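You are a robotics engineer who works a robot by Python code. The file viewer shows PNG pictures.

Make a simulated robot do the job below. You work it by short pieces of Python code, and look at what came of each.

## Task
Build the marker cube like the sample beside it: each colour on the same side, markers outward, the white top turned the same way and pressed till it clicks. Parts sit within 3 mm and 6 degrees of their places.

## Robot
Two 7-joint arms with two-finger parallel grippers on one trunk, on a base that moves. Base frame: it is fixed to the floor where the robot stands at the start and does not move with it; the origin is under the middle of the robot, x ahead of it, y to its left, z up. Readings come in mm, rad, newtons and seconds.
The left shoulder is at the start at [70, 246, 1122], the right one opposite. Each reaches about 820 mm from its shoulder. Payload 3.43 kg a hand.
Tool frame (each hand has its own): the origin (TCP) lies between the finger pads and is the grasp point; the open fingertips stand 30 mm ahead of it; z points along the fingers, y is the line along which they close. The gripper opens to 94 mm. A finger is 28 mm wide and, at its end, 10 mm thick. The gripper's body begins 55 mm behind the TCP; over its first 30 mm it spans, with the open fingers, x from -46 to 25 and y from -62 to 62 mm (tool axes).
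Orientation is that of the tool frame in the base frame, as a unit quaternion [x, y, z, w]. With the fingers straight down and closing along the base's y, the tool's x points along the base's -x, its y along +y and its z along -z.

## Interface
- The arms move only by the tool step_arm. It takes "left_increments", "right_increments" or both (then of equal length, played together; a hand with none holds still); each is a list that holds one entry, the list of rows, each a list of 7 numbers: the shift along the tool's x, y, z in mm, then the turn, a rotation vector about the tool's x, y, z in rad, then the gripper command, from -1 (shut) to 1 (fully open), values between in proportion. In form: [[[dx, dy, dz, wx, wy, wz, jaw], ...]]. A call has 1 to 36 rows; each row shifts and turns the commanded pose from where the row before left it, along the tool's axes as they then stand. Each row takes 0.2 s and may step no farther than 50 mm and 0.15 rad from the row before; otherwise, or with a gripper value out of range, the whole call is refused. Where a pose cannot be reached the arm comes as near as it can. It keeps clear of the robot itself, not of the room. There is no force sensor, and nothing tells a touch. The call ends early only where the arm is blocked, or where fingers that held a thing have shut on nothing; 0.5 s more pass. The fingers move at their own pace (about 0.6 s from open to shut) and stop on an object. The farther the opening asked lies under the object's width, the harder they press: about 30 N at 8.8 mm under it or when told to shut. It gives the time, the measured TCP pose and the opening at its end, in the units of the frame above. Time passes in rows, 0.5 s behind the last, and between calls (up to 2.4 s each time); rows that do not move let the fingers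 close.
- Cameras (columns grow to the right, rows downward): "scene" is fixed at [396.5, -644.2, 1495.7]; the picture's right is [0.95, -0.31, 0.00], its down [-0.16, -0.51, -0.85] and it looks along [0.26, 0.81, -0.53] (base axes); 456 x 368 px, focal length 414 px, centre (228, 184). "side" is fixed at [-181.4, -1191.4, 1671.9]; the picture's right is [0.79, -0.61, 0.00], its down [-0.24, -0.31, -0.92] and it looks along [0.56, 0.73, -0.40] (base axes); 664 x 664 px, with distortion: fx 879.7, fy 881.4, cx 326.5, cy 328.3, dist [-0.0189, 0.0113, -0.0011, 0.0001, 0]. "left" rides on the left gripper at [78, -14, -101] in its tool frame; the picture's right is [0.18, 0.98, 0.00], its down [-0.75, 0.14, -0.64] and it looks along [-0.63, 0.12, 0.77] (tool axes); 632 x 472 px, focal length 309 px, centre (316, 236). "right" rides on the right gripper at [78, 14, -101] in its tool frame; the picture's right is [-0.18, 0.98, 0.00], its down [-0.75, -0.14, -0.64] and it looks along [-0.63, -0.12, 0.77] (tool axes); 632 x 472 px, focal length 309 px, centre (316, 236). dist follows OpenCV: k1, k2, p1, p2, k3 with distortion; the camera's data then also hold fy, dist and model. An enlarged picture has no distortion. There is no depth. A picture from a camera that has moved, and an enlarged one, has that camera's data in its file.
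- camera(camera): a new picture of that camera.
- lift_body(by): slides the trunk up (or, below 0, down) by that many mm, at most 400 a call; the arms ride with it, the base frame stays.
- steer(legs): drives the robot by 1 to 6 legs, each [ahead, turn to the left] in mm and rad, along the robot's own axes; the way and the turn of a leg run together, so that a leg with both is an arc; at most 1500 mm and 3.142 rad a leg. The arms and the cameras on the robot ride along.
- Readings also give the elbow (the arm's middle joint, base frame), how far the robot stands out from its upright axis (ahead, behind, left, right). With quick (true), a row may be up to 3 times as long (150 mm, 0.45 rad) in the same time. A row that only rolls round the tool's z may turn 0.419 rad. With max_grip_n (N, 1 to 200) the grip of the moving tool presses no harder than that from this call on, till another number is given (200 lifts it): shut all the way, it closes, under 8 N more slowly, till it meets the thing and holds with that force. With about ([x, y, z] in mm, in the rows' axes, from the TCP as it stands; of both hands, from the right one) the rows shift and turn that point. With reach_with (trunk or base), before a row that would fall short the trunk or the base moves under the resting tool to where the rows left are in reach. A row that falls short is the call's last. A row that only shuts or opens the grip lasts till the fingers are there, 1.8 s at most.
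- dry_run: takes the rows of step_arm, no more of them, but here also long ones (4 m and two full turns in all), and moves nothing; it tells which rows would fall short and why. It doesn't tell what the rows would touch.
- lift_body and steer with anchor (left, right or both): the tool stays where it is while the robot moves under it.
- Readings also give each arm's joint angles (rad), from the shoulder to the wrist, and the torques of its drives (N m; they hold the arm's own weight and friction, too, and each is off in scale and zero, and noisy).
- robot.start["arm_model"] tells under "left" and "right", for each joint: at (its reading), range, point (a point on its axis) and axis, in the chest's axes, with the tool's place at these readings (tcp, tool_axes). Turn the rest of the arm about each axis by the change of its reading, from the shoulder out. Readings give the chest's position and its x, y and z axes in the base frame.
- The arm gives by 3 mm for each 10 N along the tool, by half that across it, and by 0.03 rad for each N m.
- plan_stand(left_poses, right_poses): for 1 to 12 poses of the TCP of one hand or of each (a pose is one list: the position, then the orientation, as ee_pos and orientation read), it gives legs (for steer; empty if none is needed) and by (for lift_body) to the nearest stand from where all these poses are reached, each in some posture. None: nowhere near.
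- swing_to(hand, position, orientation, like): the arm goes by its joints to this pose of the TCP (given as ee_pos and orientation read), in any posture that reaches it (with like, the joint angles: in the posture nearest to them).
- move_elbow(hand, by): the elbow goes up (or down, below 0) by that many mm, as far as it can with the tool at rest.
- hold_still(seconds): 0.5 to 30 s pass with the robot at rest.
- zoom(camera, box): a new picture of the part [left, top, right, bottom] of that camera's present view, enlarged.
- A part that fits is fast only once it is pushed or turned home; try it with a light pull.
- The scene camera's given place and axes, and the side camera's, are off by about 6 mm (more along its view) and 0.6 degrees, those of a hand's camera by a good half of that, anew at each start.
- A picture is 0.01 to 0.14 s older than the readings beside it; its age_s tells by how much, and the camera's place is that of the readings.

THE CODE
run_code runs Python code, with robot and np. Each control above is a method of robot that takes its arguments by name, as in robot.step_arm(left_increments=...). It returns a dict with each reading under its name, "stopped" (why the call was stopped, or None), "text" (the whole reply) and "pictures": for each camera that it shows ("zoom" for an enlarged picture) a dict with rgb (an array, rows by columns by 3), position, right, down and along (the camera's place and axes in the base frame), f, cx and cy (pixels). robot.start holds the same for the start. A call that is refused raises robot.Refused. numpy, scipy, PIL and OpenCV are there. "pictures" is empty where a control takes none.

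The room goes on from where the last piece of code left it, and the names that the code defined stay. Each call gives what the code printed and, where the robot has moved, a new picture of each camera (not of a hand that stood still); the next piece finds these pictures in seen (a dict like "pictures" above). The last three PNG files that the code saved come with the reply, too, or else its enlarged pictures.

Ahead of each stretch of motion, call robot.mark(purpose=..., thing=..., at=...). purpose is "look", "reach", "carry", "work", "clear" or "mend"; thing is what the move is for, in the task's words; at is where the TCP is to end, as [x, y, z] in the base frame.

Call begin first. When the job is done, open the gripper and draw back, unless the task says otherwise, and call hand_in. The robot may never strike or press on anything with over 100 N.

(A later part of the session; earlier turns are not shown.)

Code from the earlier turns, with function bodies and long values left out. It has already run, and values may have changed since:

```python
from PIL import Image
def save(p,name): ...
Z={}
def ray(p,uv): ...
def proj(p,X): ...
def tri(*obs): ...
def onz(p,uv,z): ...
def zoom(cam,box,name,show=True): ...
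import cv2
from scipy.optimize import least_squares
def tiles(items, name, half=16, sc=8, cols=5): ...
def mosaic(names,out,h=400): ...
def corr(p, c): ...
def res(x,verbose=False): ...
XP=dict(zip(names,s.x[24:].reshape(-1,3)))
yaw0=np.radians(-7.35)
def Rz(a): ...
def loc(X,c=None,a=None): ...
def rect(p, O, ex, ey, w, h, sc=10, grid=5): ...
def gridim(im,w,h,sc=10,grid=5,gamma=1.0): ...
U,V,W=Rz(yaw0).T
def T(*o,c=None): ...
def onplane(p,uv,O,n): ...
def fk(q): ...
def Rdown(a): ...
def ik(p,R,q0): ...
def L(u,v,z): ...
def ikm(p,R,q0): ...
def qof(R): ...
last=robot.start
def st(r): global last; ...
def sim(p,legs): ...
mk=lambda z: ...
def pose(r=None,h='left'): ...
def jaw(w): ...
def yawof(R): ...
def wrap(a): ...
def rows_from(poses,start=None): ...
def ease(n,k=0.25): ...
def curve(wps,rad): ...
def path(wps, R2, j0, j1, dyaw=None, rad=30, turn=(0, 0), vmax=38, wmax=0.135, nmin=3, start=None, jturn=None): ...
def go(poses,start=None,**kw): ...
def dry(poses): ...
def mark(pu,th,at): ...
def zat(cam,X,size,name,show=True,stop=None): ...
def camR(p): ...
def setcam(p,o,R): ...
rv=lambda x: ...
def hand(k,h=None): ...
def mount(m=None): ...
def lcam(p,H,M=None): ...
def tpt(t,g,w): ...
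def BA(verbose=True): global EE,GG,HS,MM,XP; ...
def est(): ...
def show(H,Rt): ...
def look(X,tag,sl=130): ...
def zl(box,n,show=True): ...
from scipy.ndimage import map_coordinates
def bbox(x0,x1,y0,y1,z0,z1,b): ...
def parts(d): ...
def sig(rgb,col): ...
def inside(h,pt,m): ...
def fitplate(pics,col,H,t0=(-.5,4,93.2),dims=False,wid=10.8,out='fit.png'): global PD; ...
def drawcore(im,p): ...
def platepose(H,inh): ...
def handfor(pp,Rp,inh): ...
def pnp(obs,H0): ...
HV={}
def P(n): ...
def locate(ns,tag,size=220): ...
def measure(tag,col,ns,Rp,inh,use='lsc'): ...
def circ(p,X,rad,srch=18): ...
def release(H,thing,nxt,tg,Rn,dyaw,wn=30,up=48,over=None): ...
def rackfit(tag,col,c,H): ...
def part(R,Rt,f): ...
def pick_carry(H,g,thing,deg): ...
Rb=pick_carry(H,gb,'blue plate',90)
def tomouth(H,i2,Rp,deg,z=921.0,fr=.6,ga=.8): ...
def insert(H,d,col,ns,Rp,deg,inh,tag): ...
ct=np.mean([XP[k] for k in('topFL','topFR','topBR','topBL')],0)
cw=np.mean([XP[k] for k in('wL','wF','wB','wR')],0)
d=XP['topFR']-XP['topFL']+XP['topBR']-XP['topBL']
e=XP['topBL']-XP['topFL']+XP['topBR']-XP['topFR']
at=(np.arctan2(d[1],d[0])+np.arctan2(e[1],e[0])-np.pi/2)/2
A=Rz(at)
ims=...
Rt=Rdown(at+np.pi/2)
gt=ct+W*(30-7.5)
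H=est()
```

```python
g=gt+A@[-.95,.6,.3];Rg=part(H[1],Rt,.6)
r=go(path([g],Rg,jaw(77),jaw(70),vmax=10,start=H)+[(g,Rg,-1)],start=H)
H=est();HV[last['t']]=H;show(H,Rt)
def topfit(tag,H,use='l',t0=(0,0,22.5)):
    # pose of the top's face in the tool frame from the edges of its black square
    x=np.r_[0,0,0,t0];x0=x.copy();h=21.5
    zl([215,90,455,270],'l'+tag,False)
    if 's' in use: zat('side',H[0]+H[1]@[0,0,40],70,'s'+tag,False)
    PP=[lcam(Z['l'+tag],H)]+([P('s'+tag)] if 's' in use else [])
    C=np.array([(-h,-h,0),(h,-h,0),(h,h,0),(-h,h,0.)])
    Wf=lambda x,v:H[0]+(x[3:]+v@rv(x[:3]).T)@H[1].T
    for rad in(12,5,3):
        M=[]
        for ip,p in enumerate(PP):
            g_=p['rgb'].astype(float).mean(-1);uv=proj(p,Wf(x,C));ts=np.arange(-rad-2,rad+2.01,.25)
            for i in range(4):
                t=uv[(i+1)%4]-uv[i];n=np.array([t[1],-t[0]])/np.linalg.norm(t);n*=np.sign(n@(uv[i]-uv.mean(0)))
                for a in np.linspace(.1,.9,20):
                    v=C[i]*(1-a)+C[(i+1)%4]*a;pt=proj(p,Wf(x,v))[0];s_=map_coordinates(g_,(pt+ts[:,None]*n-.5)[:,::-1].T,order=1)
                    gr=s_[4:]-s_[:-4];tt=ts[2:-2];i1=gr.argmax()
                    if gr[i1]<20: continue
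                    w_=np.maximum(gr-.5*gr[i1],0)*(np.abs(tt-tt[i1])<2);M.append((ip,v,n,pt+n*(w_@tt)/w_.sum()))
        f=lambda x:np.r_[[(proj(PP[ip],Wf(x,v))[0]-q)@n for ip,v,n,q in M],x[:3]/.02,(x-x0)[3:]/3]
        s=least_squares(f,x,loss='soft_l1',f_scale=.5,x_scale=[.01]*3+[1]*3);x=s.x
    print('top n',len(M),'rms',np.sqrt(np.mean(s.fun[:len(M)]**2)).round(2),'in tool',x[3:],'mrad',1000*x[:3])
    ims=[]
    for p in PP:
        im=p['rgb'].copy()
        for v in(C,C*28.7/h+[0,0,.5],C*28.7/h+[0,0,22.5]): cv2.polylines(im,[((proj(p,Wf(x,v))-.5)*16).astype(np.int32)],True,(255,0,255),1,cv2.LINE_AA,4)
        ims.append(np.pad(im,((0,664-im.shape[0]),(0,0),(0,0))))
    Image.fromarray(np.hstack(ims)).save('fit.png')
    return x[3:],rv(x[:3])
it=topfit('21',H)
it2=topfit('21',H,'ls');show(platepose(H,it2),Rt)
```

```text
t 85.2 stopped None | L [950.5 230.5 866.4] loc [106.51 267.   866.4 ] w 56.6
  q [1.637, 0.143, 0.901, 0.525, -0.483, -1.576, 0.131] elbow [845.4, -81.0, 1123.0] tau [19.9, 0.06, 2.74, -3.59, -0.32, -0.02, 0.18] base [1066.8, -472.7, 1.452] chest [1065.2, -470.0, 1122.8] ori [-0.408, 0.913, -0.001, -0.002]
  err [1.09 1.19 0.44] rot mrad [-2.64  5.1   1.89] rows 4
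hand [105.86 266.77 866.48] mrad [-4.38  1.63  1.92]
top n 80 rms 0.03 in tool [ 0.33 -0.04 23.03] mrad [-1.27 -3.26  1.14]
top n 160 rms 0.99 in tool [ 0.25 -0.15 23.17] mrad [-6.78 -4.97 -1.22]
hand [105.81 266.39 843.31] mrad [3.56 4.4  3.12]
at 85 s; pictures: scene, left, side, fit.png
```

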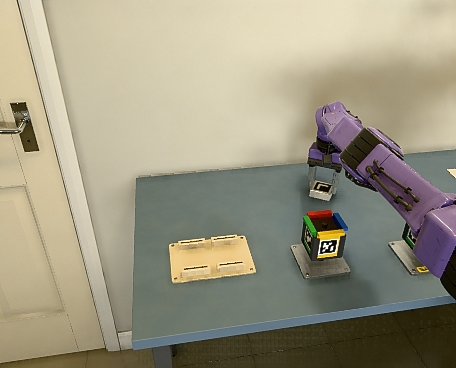

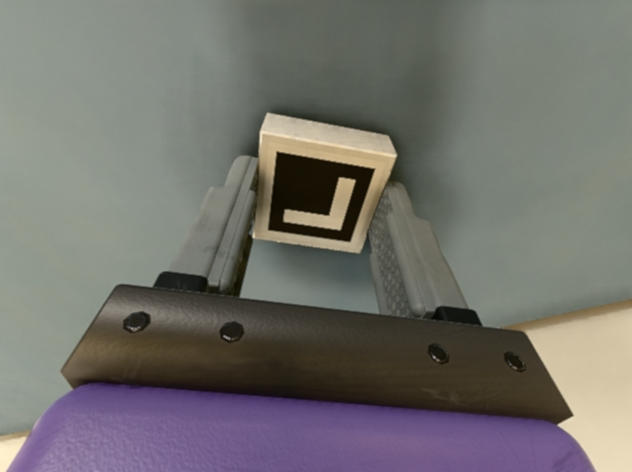

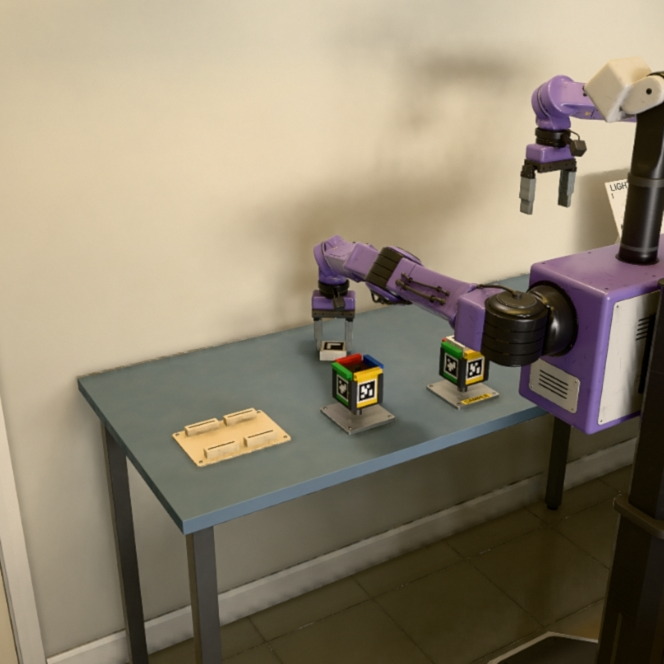

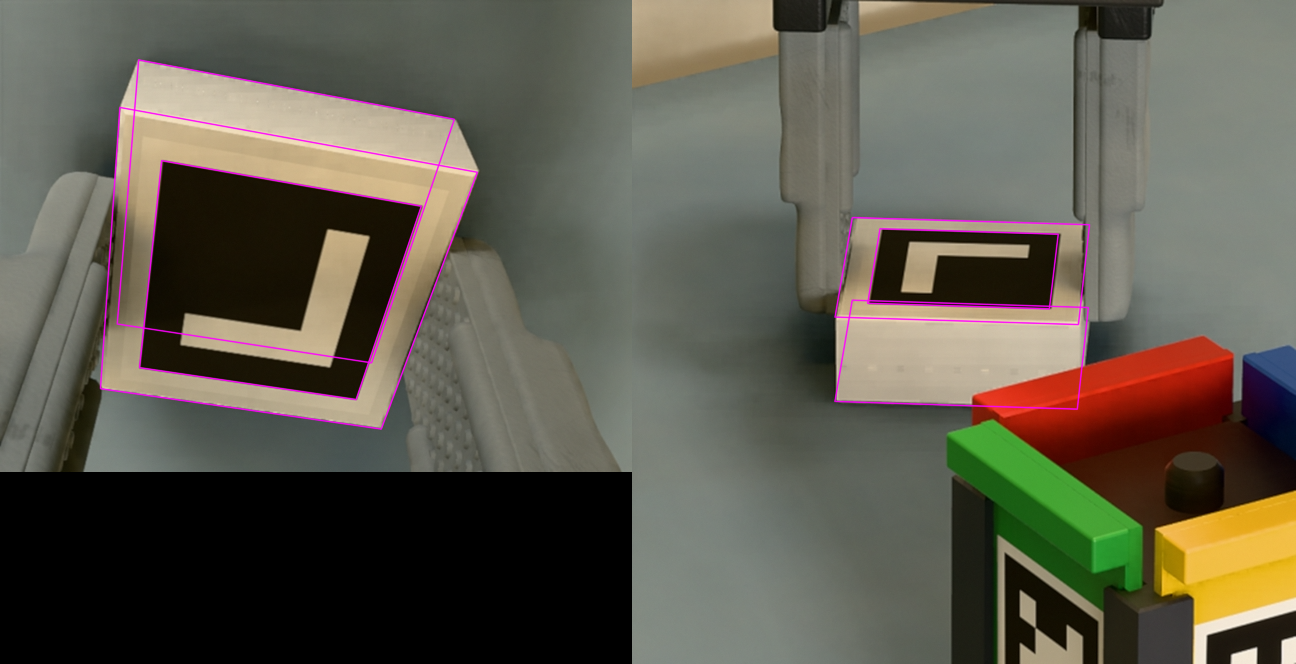

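```python
H=est()
mark('carry','white top',L(0,0,966))
ps=path([H[0]+W*85,L(0,0,1020),L(0,.3,985.5)],Rb,-1,-1,rad=34,turn=(20,14),start=H,vmax=24)
r=go(ps,start=H)
```

```text
t 89.9 stopped None | L [807.9 -21.2 983.1] loc [ -2.72  -0.88 983.1 ] w 56.6
  q [2.73, 1.114, 0.442, 2.133, -0.737, -1.607, 1.182] elbow [586.8, -263.0, 1237.4] tau [9.47, -6.49, 6.92, -1.91, -0.34, 0.01, 0.14] base [1066.8, -472.7, 1.452] chest [1065.4, -470.5, 1121.5] ori [-0.661, 0.751, -0.001, -0.001]
  err [-2.72 -1.18 -2.4 ] rot mrad [-2.82 -0.18  0.98] rows 21
at 90 s; pictures: scene, left, side
```

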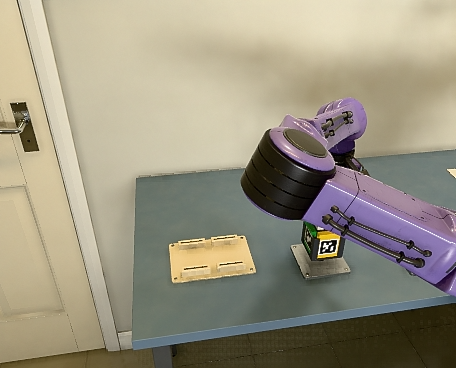

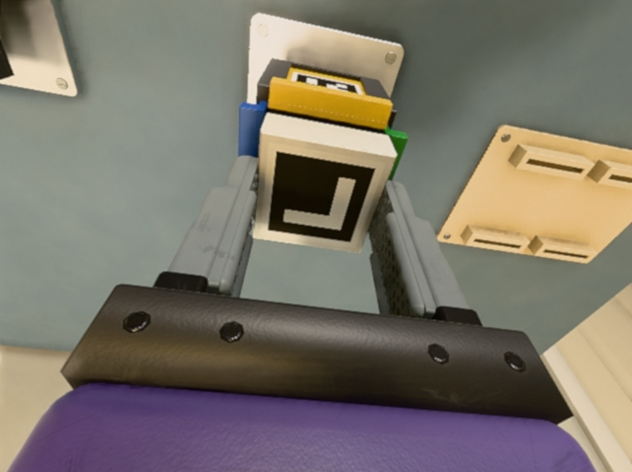

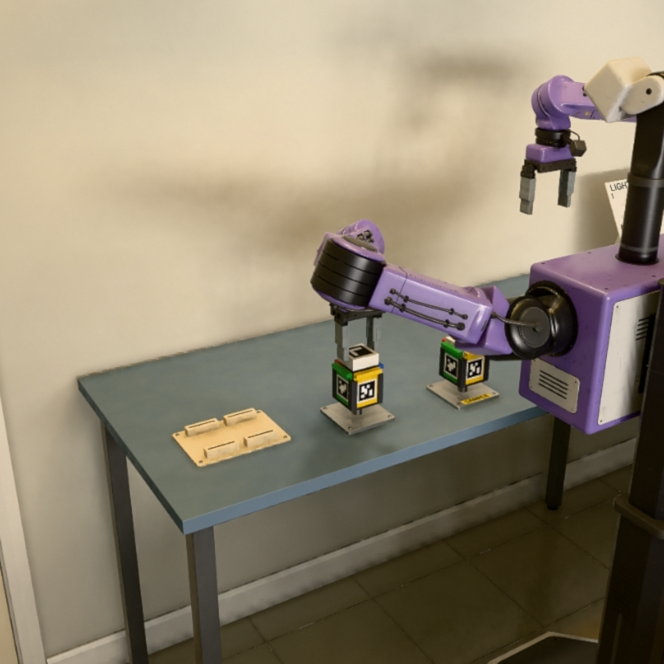

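```python
H=locate(['cR','cF','rR','rB'],'22');show(H,Rb)
it=topfit('22',H);show(platepose(H,it),Rb)
it2=topfit('22',H,'ls');show(platepose(H,it2),Rb)
```

```text
pnp res [-0.2 -0.1  0.6 -0.1 -1.4 -0.1  0.2  0.8] shift [-0.3  -1.22 -0.16] [ 0.51 -0.74  0.94]
hand [ -0.77  -0.52 984.11] mrad [-2.28  0.07 -0.37]
top n 80 rms 0.04 in tool [ 0.36 -0.04 23.04] mrad [-1.79 -2.63  1.05]
hand [ -0.73  -0.93 961.07] mrad [ 0.35  1.86 -1.42]
top n 144 rms 0.39 in tool [ 0.4  -0.03 22.91] mrad [-0.33 -1.82  1.66]
hand [ -0.74  -0.97 961.2 ] mrad [-0.45  0.39 -2.03]
at 90 s; pictures: t.png, fit.png
```

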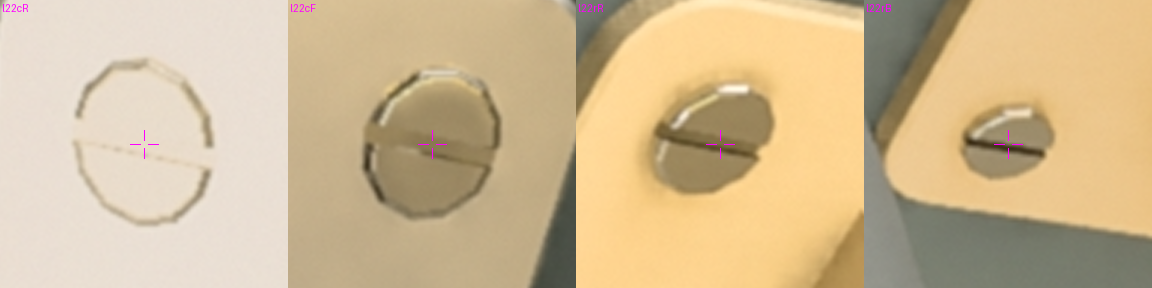

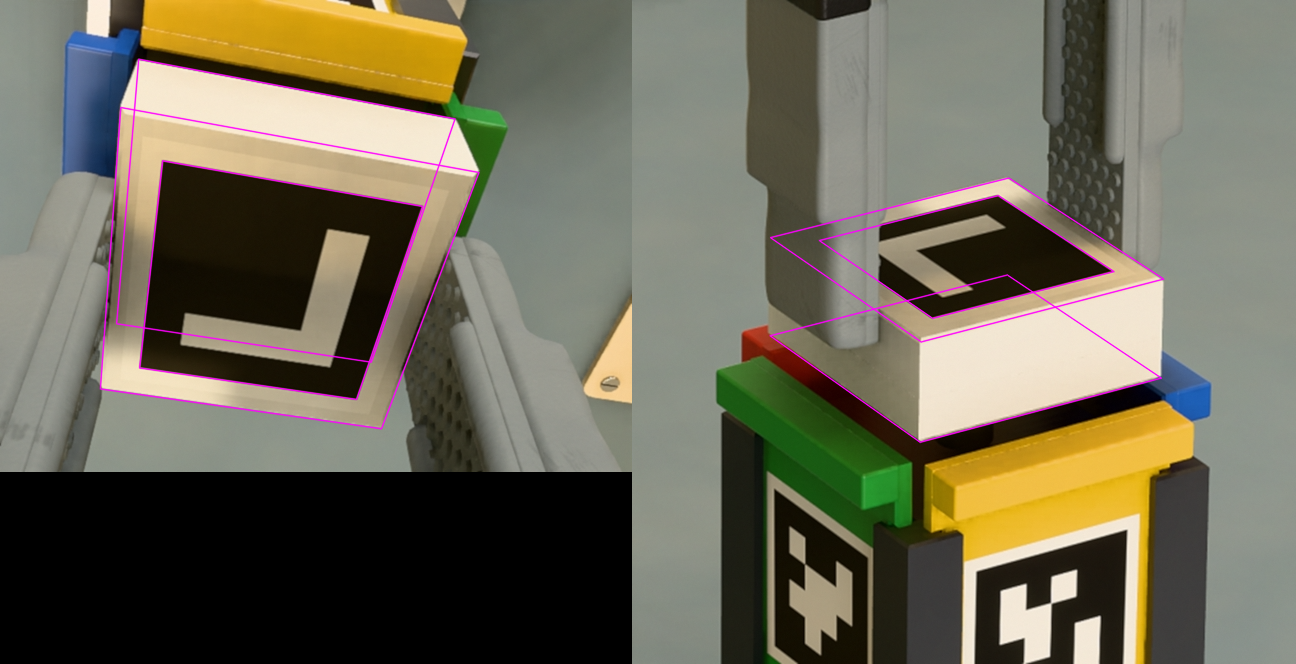

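```python
d=.7*U+.8*V
r=go([(H[0]+d*.8-W*1,H[1],-1),(H[0]+d-W*4,H[1],-1),(H[0]+d-W*8,H[1],-1)],start=H)
```

```text
t 90.8 stopped None | L [810.9 -20.2 977.7] loc [  0.13   0.5  977.7 ] w 56.6
  q [2.709, 1.11, 0.44, 2.129, -0.759, -1.583, 1.175] elbow [589.2, -258.6, 1235.5] tau [9.29, -6.57, 6.76, -1.45, -0.42, 0.01, 0.16] base [1066.8, -472.7, 1.452] chest [1065.4, -470.5, 1121.5] ori [-0.661, 0.751, -0.001, -0.001]
  err [0.2  0.21 1.59] rot mrad [-0.55 -0.25  1.34] rows 3
at 91 s; pictures: scene, left, side
```

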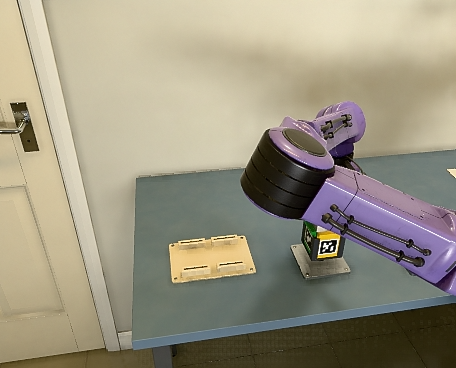

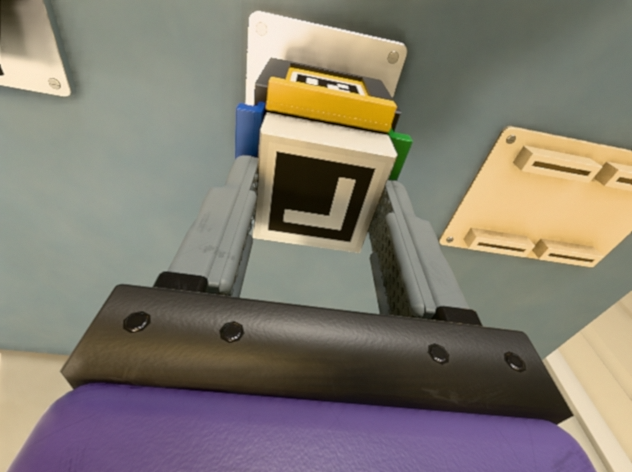

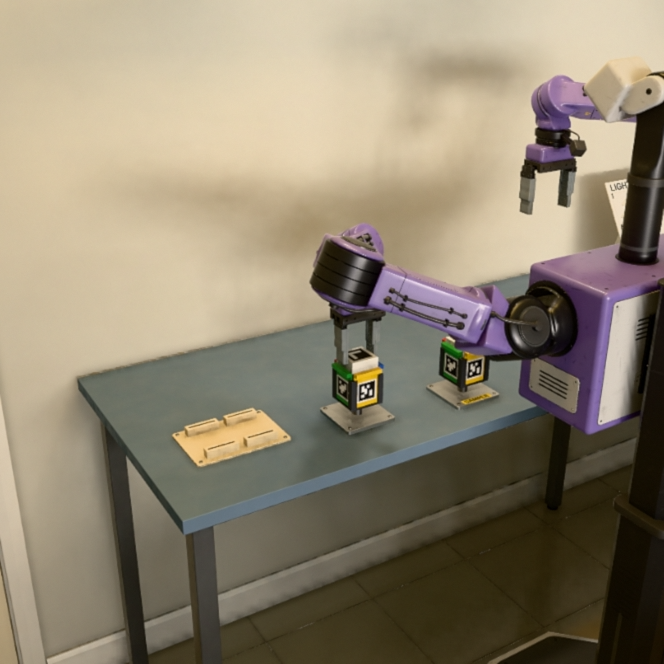

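```python
def topnow(tag,ns=['cR','cF','rR','rB']):
    H=locate(ns,tag);show(H,Rb)
    it=topfit(tag,H);show(platepose(H,it),Rb)
    it2=topfit(tag,H,'ls',t0=it[0]);show(platepose(H,it2),Rb);return H,it
H,it=topnow('23')
```

```text
pnp res [ 0.1  0.1  0.6 -0.  -1.3 -0.5  0.   0.6] shift [-0.5   0.27  0.67] [ 0.36 -0.66  0.64]
hand [ -1.02   1.13 976.85] mrad [-1.9  -0.95  0.1 ]
top n 80 rms 0.03 in tool [ 0.35 -0.04 23.05] mrad [-1.71 -2.65  1.12]
hand [ -0.96   0.73 953.81] mrad [ 0.75  0.76 -1.02]
top n 144 rms 0.38 in tool [ 0.39 -0.03 22.93] mrad [-0.95 -2.08  1.5 ]
hand [ -0.97   0.69 953.92] mrad [ 0.19  0.   -1.4 ]
at 91 s; pictures: t.png, fit.png
```

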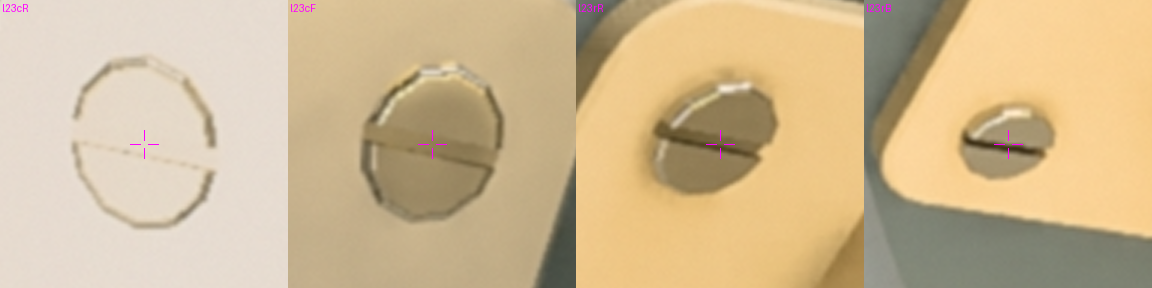

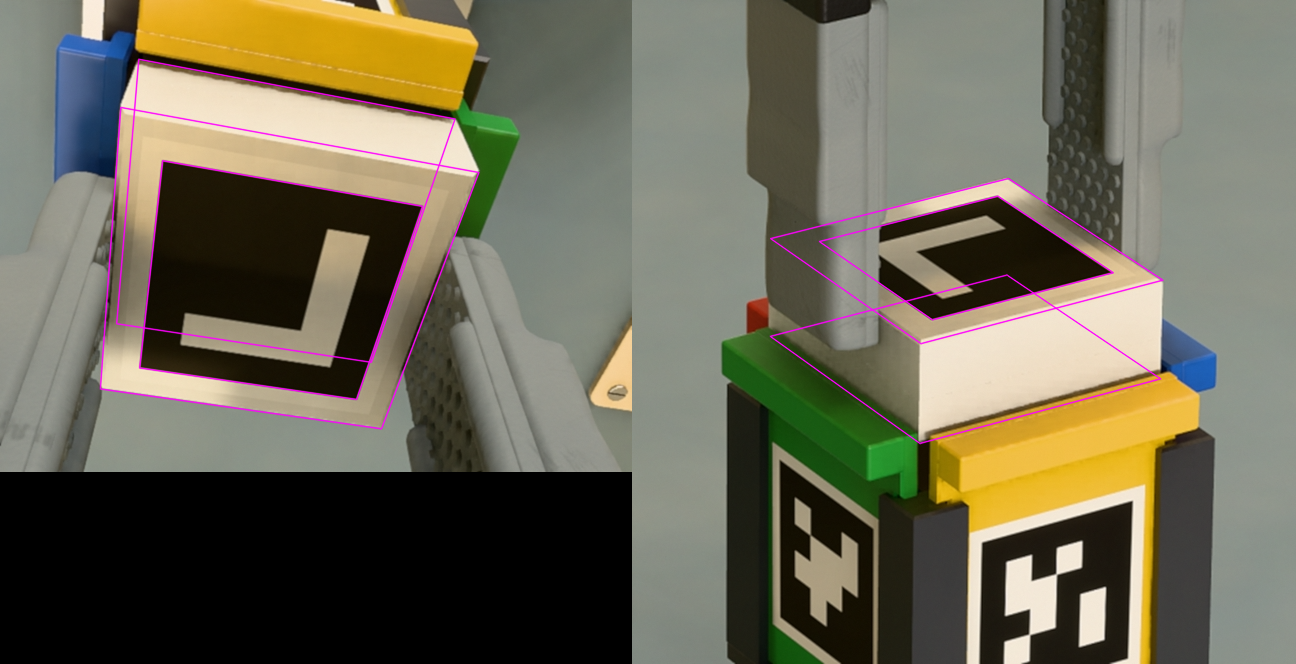

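```python
mark('work','white top',L(0,0,966))
d=.9*U-.5*V
r=go([(H[0]+d-W*z_,H[1],-1) for z_ in(.5,2,4.5,7.5,10.5,13,15.3,17)],start=H)
H,it=topnow('24')
```

```text
t 92.7 stopped None | L [811.4 -20.4 964.7] loc [  0.65   0.36 964.7 ] w 56.6
  q [2.672, 1.127, 0.45, 2.142, -0.806, -1.564, 1.183] elbow [583.6, -255.8, 1233.5] tau [3.53, -5.85, 2.29, 2.02, 0.25, 0.66, 0.18] base [1066.8, -472.6, 1.452] chest [1065.1, -471.4, 1122.9] ori [-0.661, 0.75, 0.002, 0.001]
  err [ 0.78 -0.26  4.85] rot mrad [6.04 2.63 2.2 ] rows 8
pnp res [-0.1 -0.1  0.7 -0.  -0.7 -0.2  0.1  0.9] shift [-0.09  0.22 -0.44] [-0.22 -0.57  1.38]
hand [  0.1   -0.02 965.94] mrad [ 4.73  1.64 -0.34]
top n 80 rms 0.04 in tool [ 0.31 -0.01 23.02] mrad [0.04 3.84 1.11]
hand [  0.08  -0.22 942.92] mrad [ 0.89  1.6  -1.45]
top n 144 rms 0.5 in tool [ 0.42 -0.01 22.78] mrad [2.84 5.96 2.03]
hand [  0.07  -0.33 943.16] mrad [-1.23 -1.19 -2.38]
at 93 s; pictures: scene, left, side, t.png, fit.png
```

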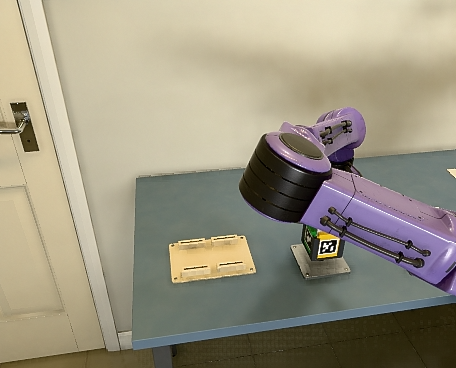

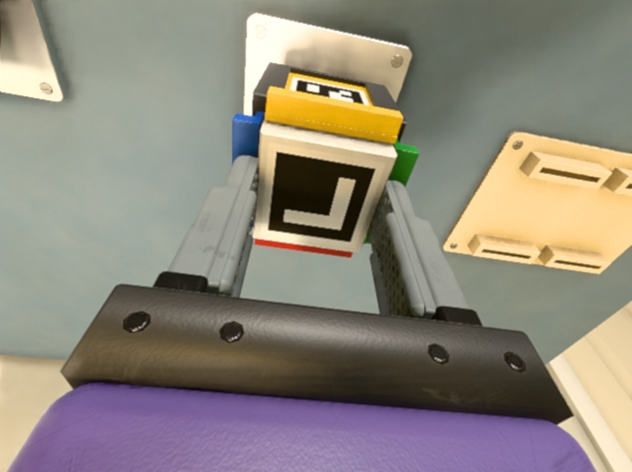

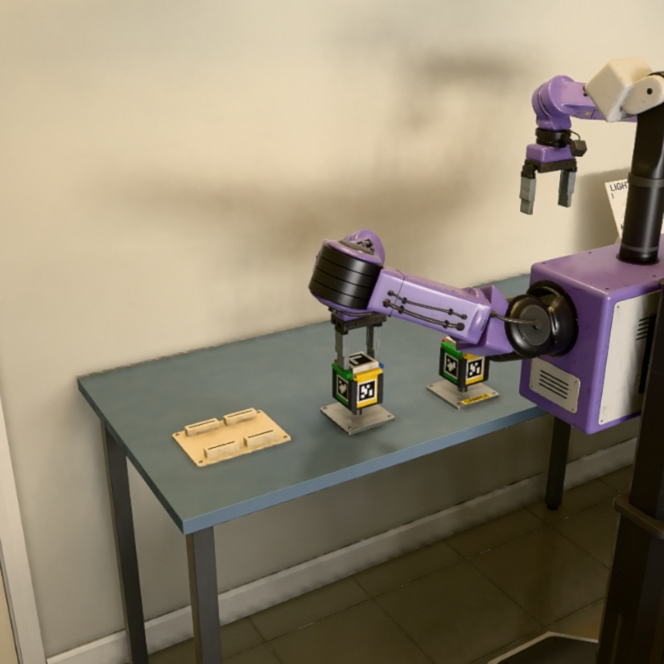

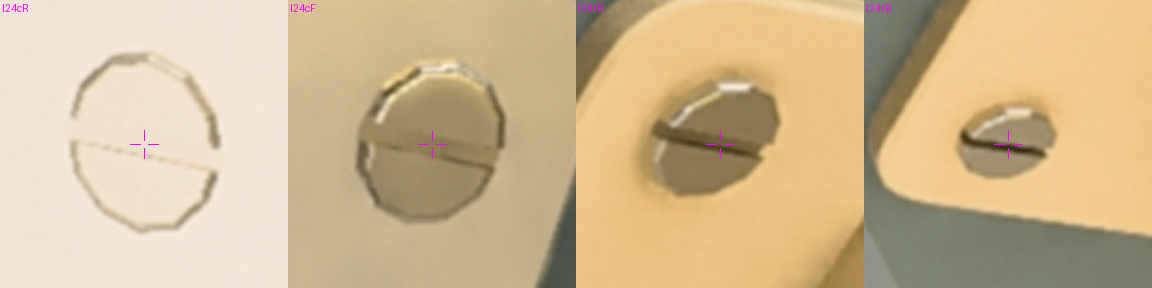

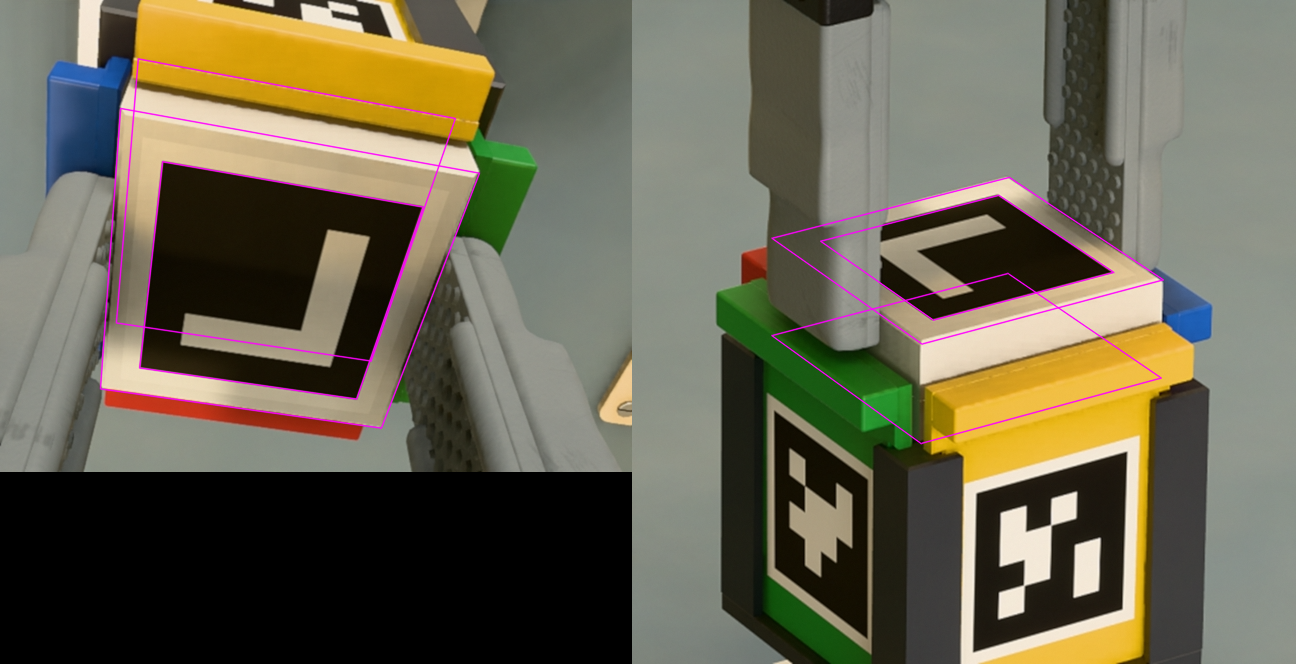

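```python
tau_free=np.array([9.29,-6.57,6.76,-1.45,-0.42,0.01,0.16])
def fz(r):
    q=np.array(r['left_joint angles']);J=np.array([(fk(q+1e-4*np.eye(7)[i])[0]-fk(q)[0])/1e-4/1000 for i in range(7)])
    return np.linalg.lstsq(J,np.array(r['left_joint torques'])-tau_free,rcond=None)[0]
print('force by the hand (chest axes)',fz(last))
mark('work','white top',L(0,0,966))
r=go([(H[0]+W*z_,H[1],-1) for z_ in(1.5,3)],start=H);f=fz(r);print(f)
if f[2]<-3:
    r=go([(H[0]+W*z_,H[1],-1) for z_ in(2,4,5.3)],start=H);print(fz(r))
H,it=topnow('25')
```

```text
force by the hand (chest axes) [ -2.08  -4.58 -15.9 ]
t 93.4 stopped None | L [811.4 -20.5 964.6] loc [  0.66   0.26 964.6 ] w 56.6
  q [2.677, 1.127, 0.449, 2.143, -0.806, -1.564, 1.185] elbow [583.6, -255.8, 1233.5] tau [6.6, -6.79, 5.57, -0.58, 0.02, 0.61, 0.13] base [1066.8, -472.7, 1.452] chest [1064.8, -471.1, 1122.6] ori [-0.661, 0.75, 0.003, 0.001]
  err [ 0.56  0.28 -4.34] rot mrad [0.74 1.54 2.64] rows 2
[ 2.94 -4.12 -8.3 ]
t 94.3 stopped None | L [811.4 -20.4 964.6] loc [  0.65   0.36 964.6 ] w 56.6
  q [2.683, 1.127, 0.445, 2.147, -0.806, -1.564, 1.187] elbow [586.2, -258.5, 1233.6] tau [10.93, -7.04, 8.59, -1.68, -0.02, 0.37, 0.08] base [1066.8, -472.7, 1.452] chest [1065.6, -468.9, 1121.6] ori [-0.661, 0.75, 0.003, 0.001]
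  err [ 0.55  0.38 -6.64] rot mrad [0.74 1.54 2.64] rows 3
[ 0.58 -2.21  4.6 ]
pnp res [-0.3 -0.2  1.3  0.  -1.3 -0.   0.4  0.4] shift [-0.12  0.14 -0.5 ] [-0.04 -0.45  1.17]
hand [  0.18  -0.01 965.92] mrad [ 5.59  2.3  -0.18]
top n 80 rms 0.04 in tool [ 0.31 -0.02 22.98] mrad [0.39 6.09 1.23]
hand [  0.15  -0.19 942.94] mrad [-0.5   1.91 -1.4 ]
top n 144 rms 0.52 in tool [ 0.38 -0.01 22.79] mrad [3.13 7.89 2.06]
hand [  0.14  -0.26 943.13] mrad [-2.3  -0.82 -2.24]
at 94 s; pictures: scene, side, t.png, fit.png
```

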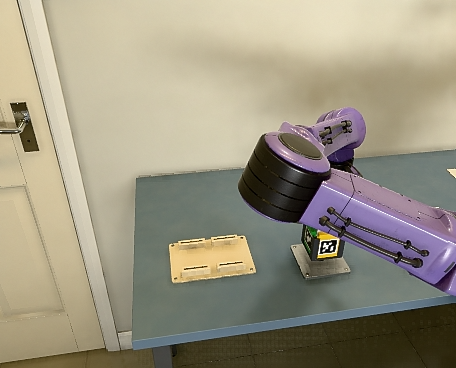

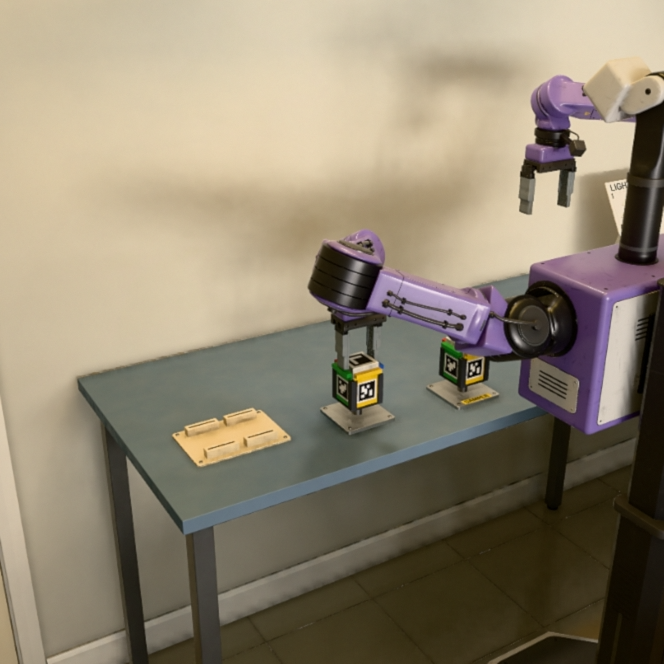

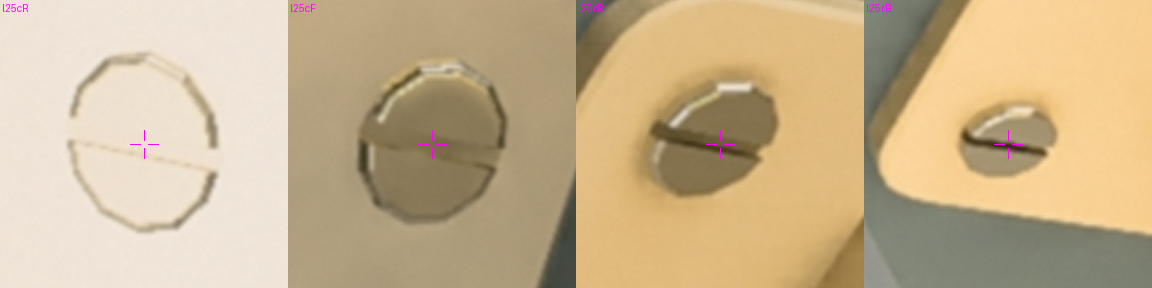

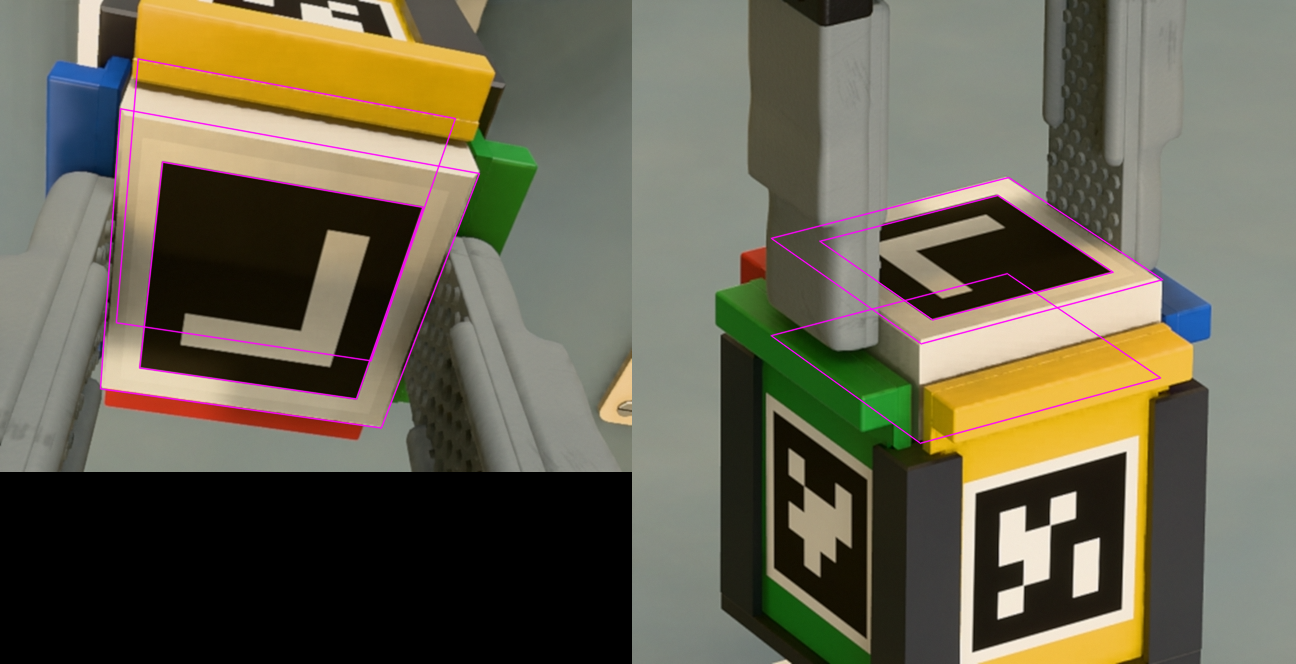

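```python
r=go([(H[0]+W*z_,H[1],-1) for z_ in(.8,1.6)],start=H);print(fz(r))
H,it=topnow('26')
```

```text
t 94.7 stopped None | L [811.4 -20.4 964.6] loc [  0.65   0.36 964.6 ] w 56.6
  q [2.683, 1.127, 0.445, 2.147, -0.805, -1.564, 1.187] elbow [586.2, -258.5, 1233.6] tau [12.3, -6.68, 9.35, -1.82, -0.25, 0.16, 0.2] base [1066.8, -472.7, 1.452] chest [1065.3, -468.7, 1121.7] ori [-0.661, 0.75, 0.003, 0.001]
  err [ 0.47  0.37 -2.92] rot mrad [-0.12  0.88  2.48] rows 2
[-1.09 -0.91  8.85]
pnp res [-0.2  0.   1.1 -0.2 -0.9 -0.1  0.1  0.8] shift [-0.1   0.11 -0.38] [-0.02 -0.54  1.12]
hand [  0.17  -0.01 965.82] mrad [ 5.43  2.07 -0.12]
top n 80 rms 0.04 in tool [ 0.31 -0.03 22.98] mrad [0.26 6.03 1.16]
hand [  0.15  -0.19 942.84] mrad [-0.61  1.82 -1.27]
top n 144 rms 0.6 in tool [ 0.43 -0.01 22.71] mrad [3.85 8.9  2.27]
hand [  0.14  -0.32 943.11] mrad [-3.47 -1.78 -2.39]
at 95 s; pictures: scene, side, t.png, fit.png
```

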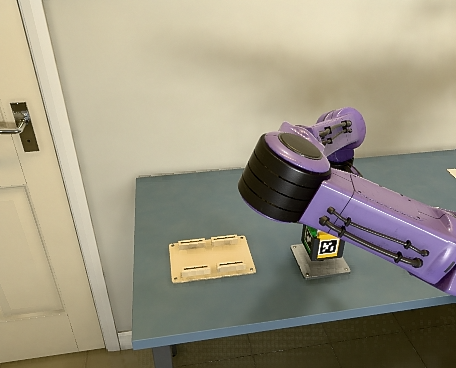

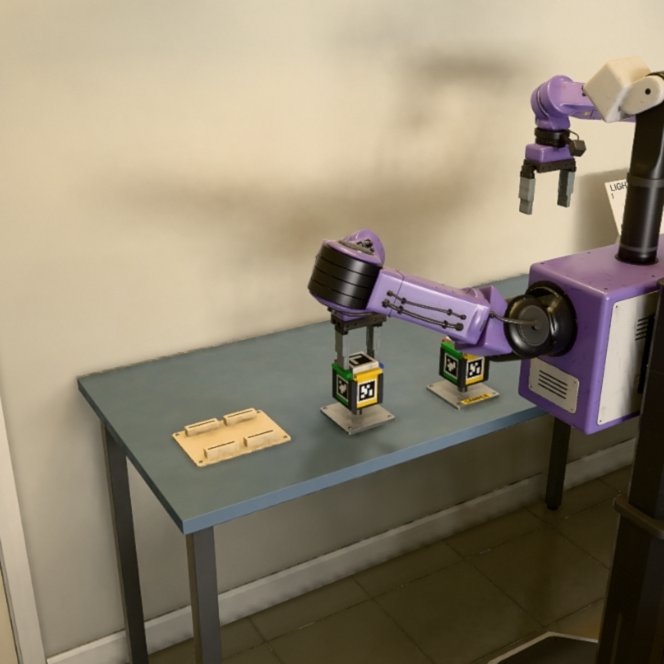

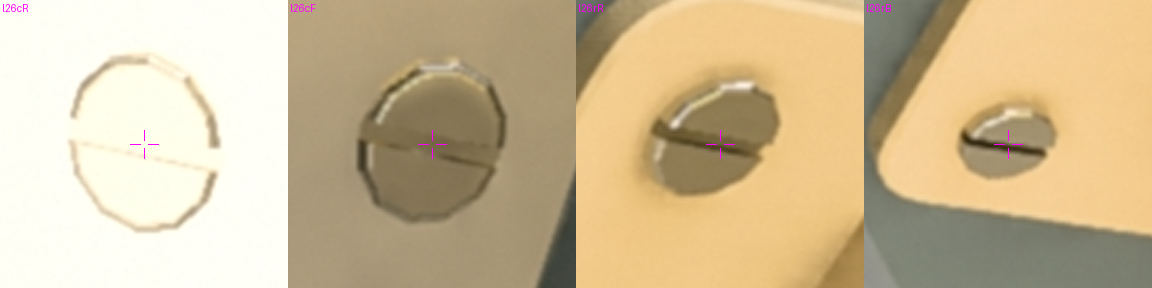

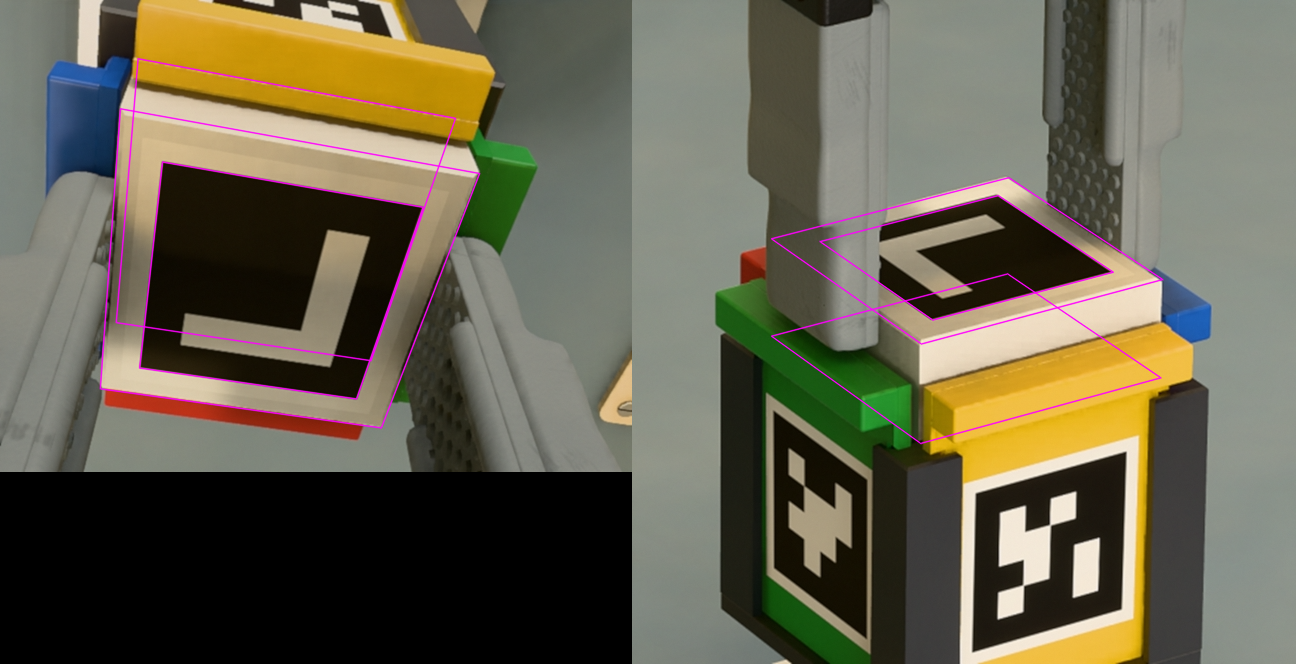

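```python
e=H[0]+W*130+V*20
mark('clear','white top',e)
s0=(H[0]-W*2,H[1])
r=go([(s0[0],H[1],jaw(80)),(s0[0]+W*1,H[1],1)]+path([s0[0]+W*50,e],H[1],1,1,start=(s0[0]+W,H[1]),vmax=30),start=H)
```

```text
t 96.8 stopped None | L [ 813.7   -0.5 1099.5] loc [   0.39   20.39 1099.5 ] w 94.0
  q [2.724, 1.049, 0.716, 1.927, -0.405, -1.965, 1.288] elbow [599.4, -259.4, 1258.0] tau [10.16, -7.01, 6.91, -2.65, -0.44, -0.02, 0.19] base [1066.8, -472.7, 1.452] chest [1066.0, -469.4, 1121.8] ori [-0.661, 0.75, 0.002, 0.002]
  err [0.21 0.4  3.68] rot mrad [ 0.22 -1.71  2.41] rows 8
at 97 s; pictures: scene, left, side
```

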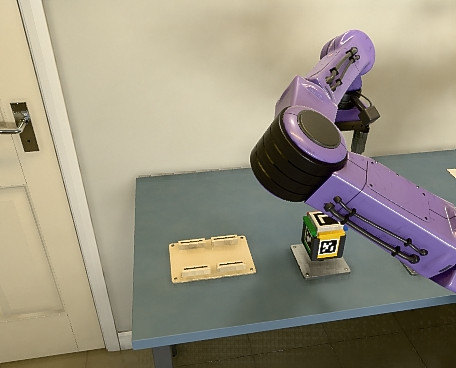

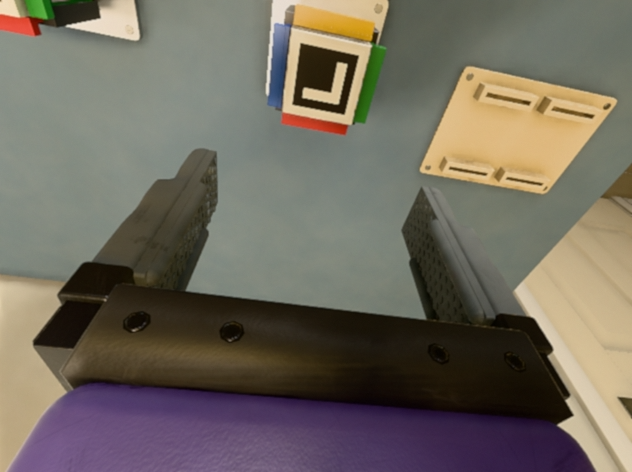

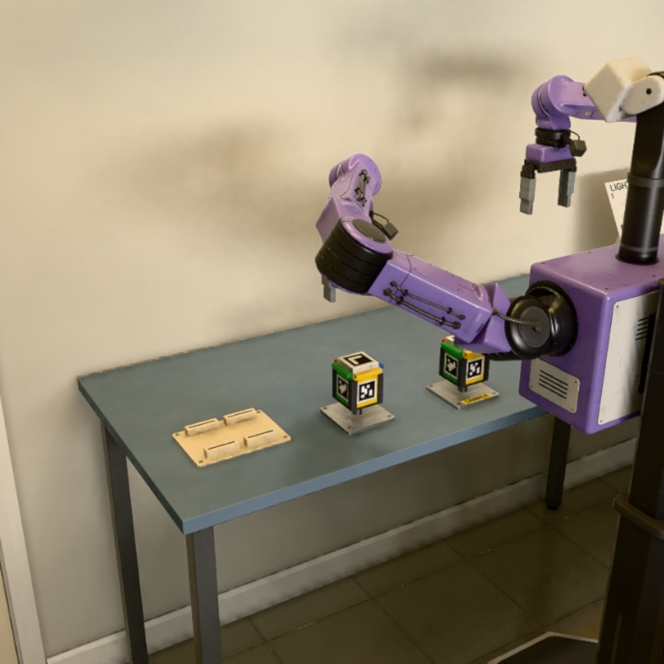

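```python
zoom('side',[312,280,508,476],'final')
zat('side',L(0,0,905),75,'f2')
p=P('f2');im=p['rgb'].copy()
for k in range(4):
    X=[L(*(Rz(k*np.pi/2)@[a,b,933.6])) for a,b in[(-28.4,29.5),(28.4,29.5),(28.4,41.5),(-28.4,41.5)]]
    cv2.polylines(im,[((proj(p,X)-.5)*16).astype(np.int32)],True,(255,0,255),1,cv2.LINE_AA,4)
cv2.polylines(im,[((proj(p,[L(a*21.5,b*21.5,943.2) for a,b in[(-1,-1),(1,-1),(1,1),(-1,1)]])-.5)*16).astype(np.int32)],True,(255,0,255),1,cv2.LINE_AA,4)
Image.fromarray(im).save('f2.png')
zl([0,0,420,230],'f3');
```

```text
at 97 s; pictures: final.png, f2.png, f3.png
```

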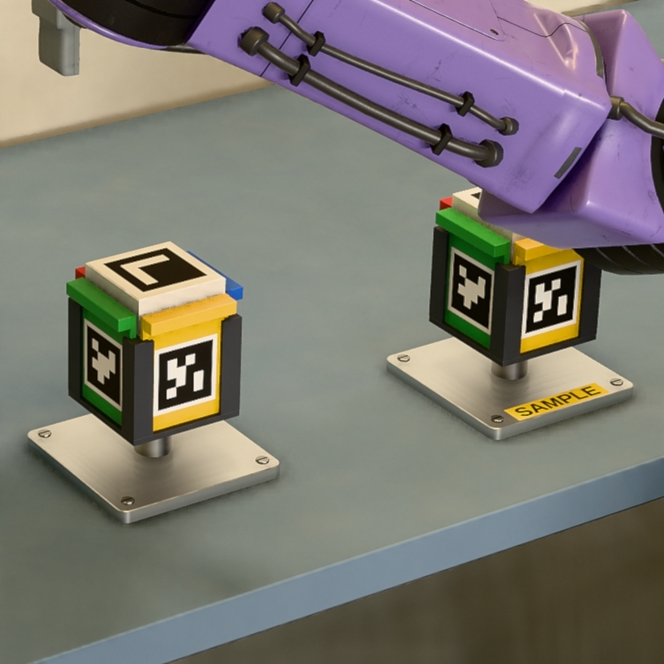

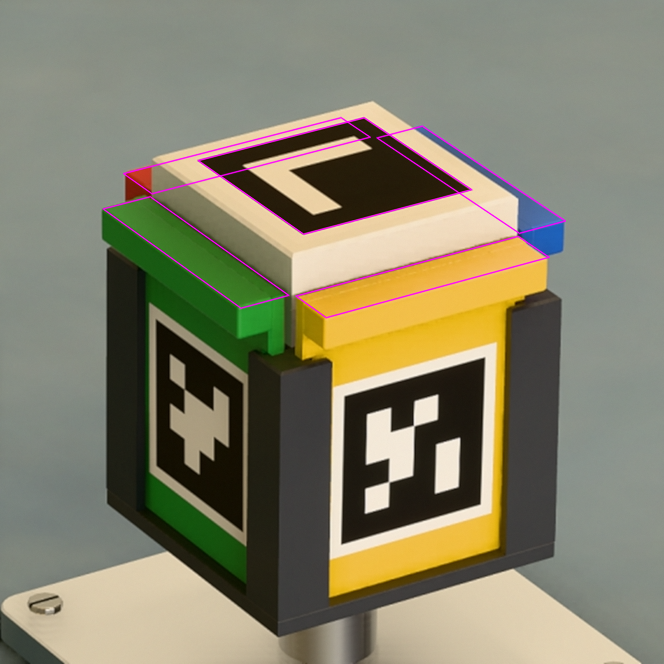

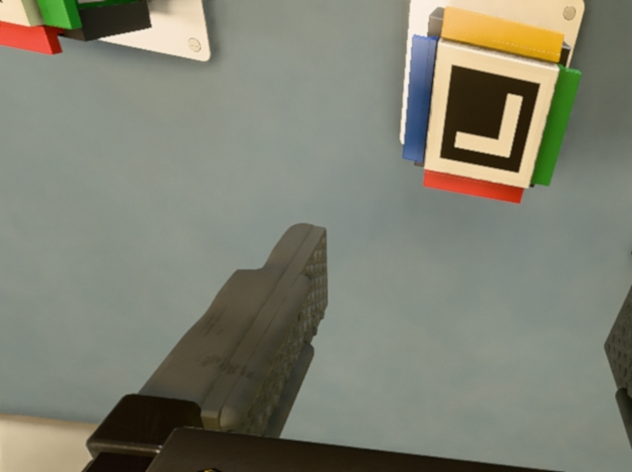

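Request:
hand_in()

```text
Handed in.
```

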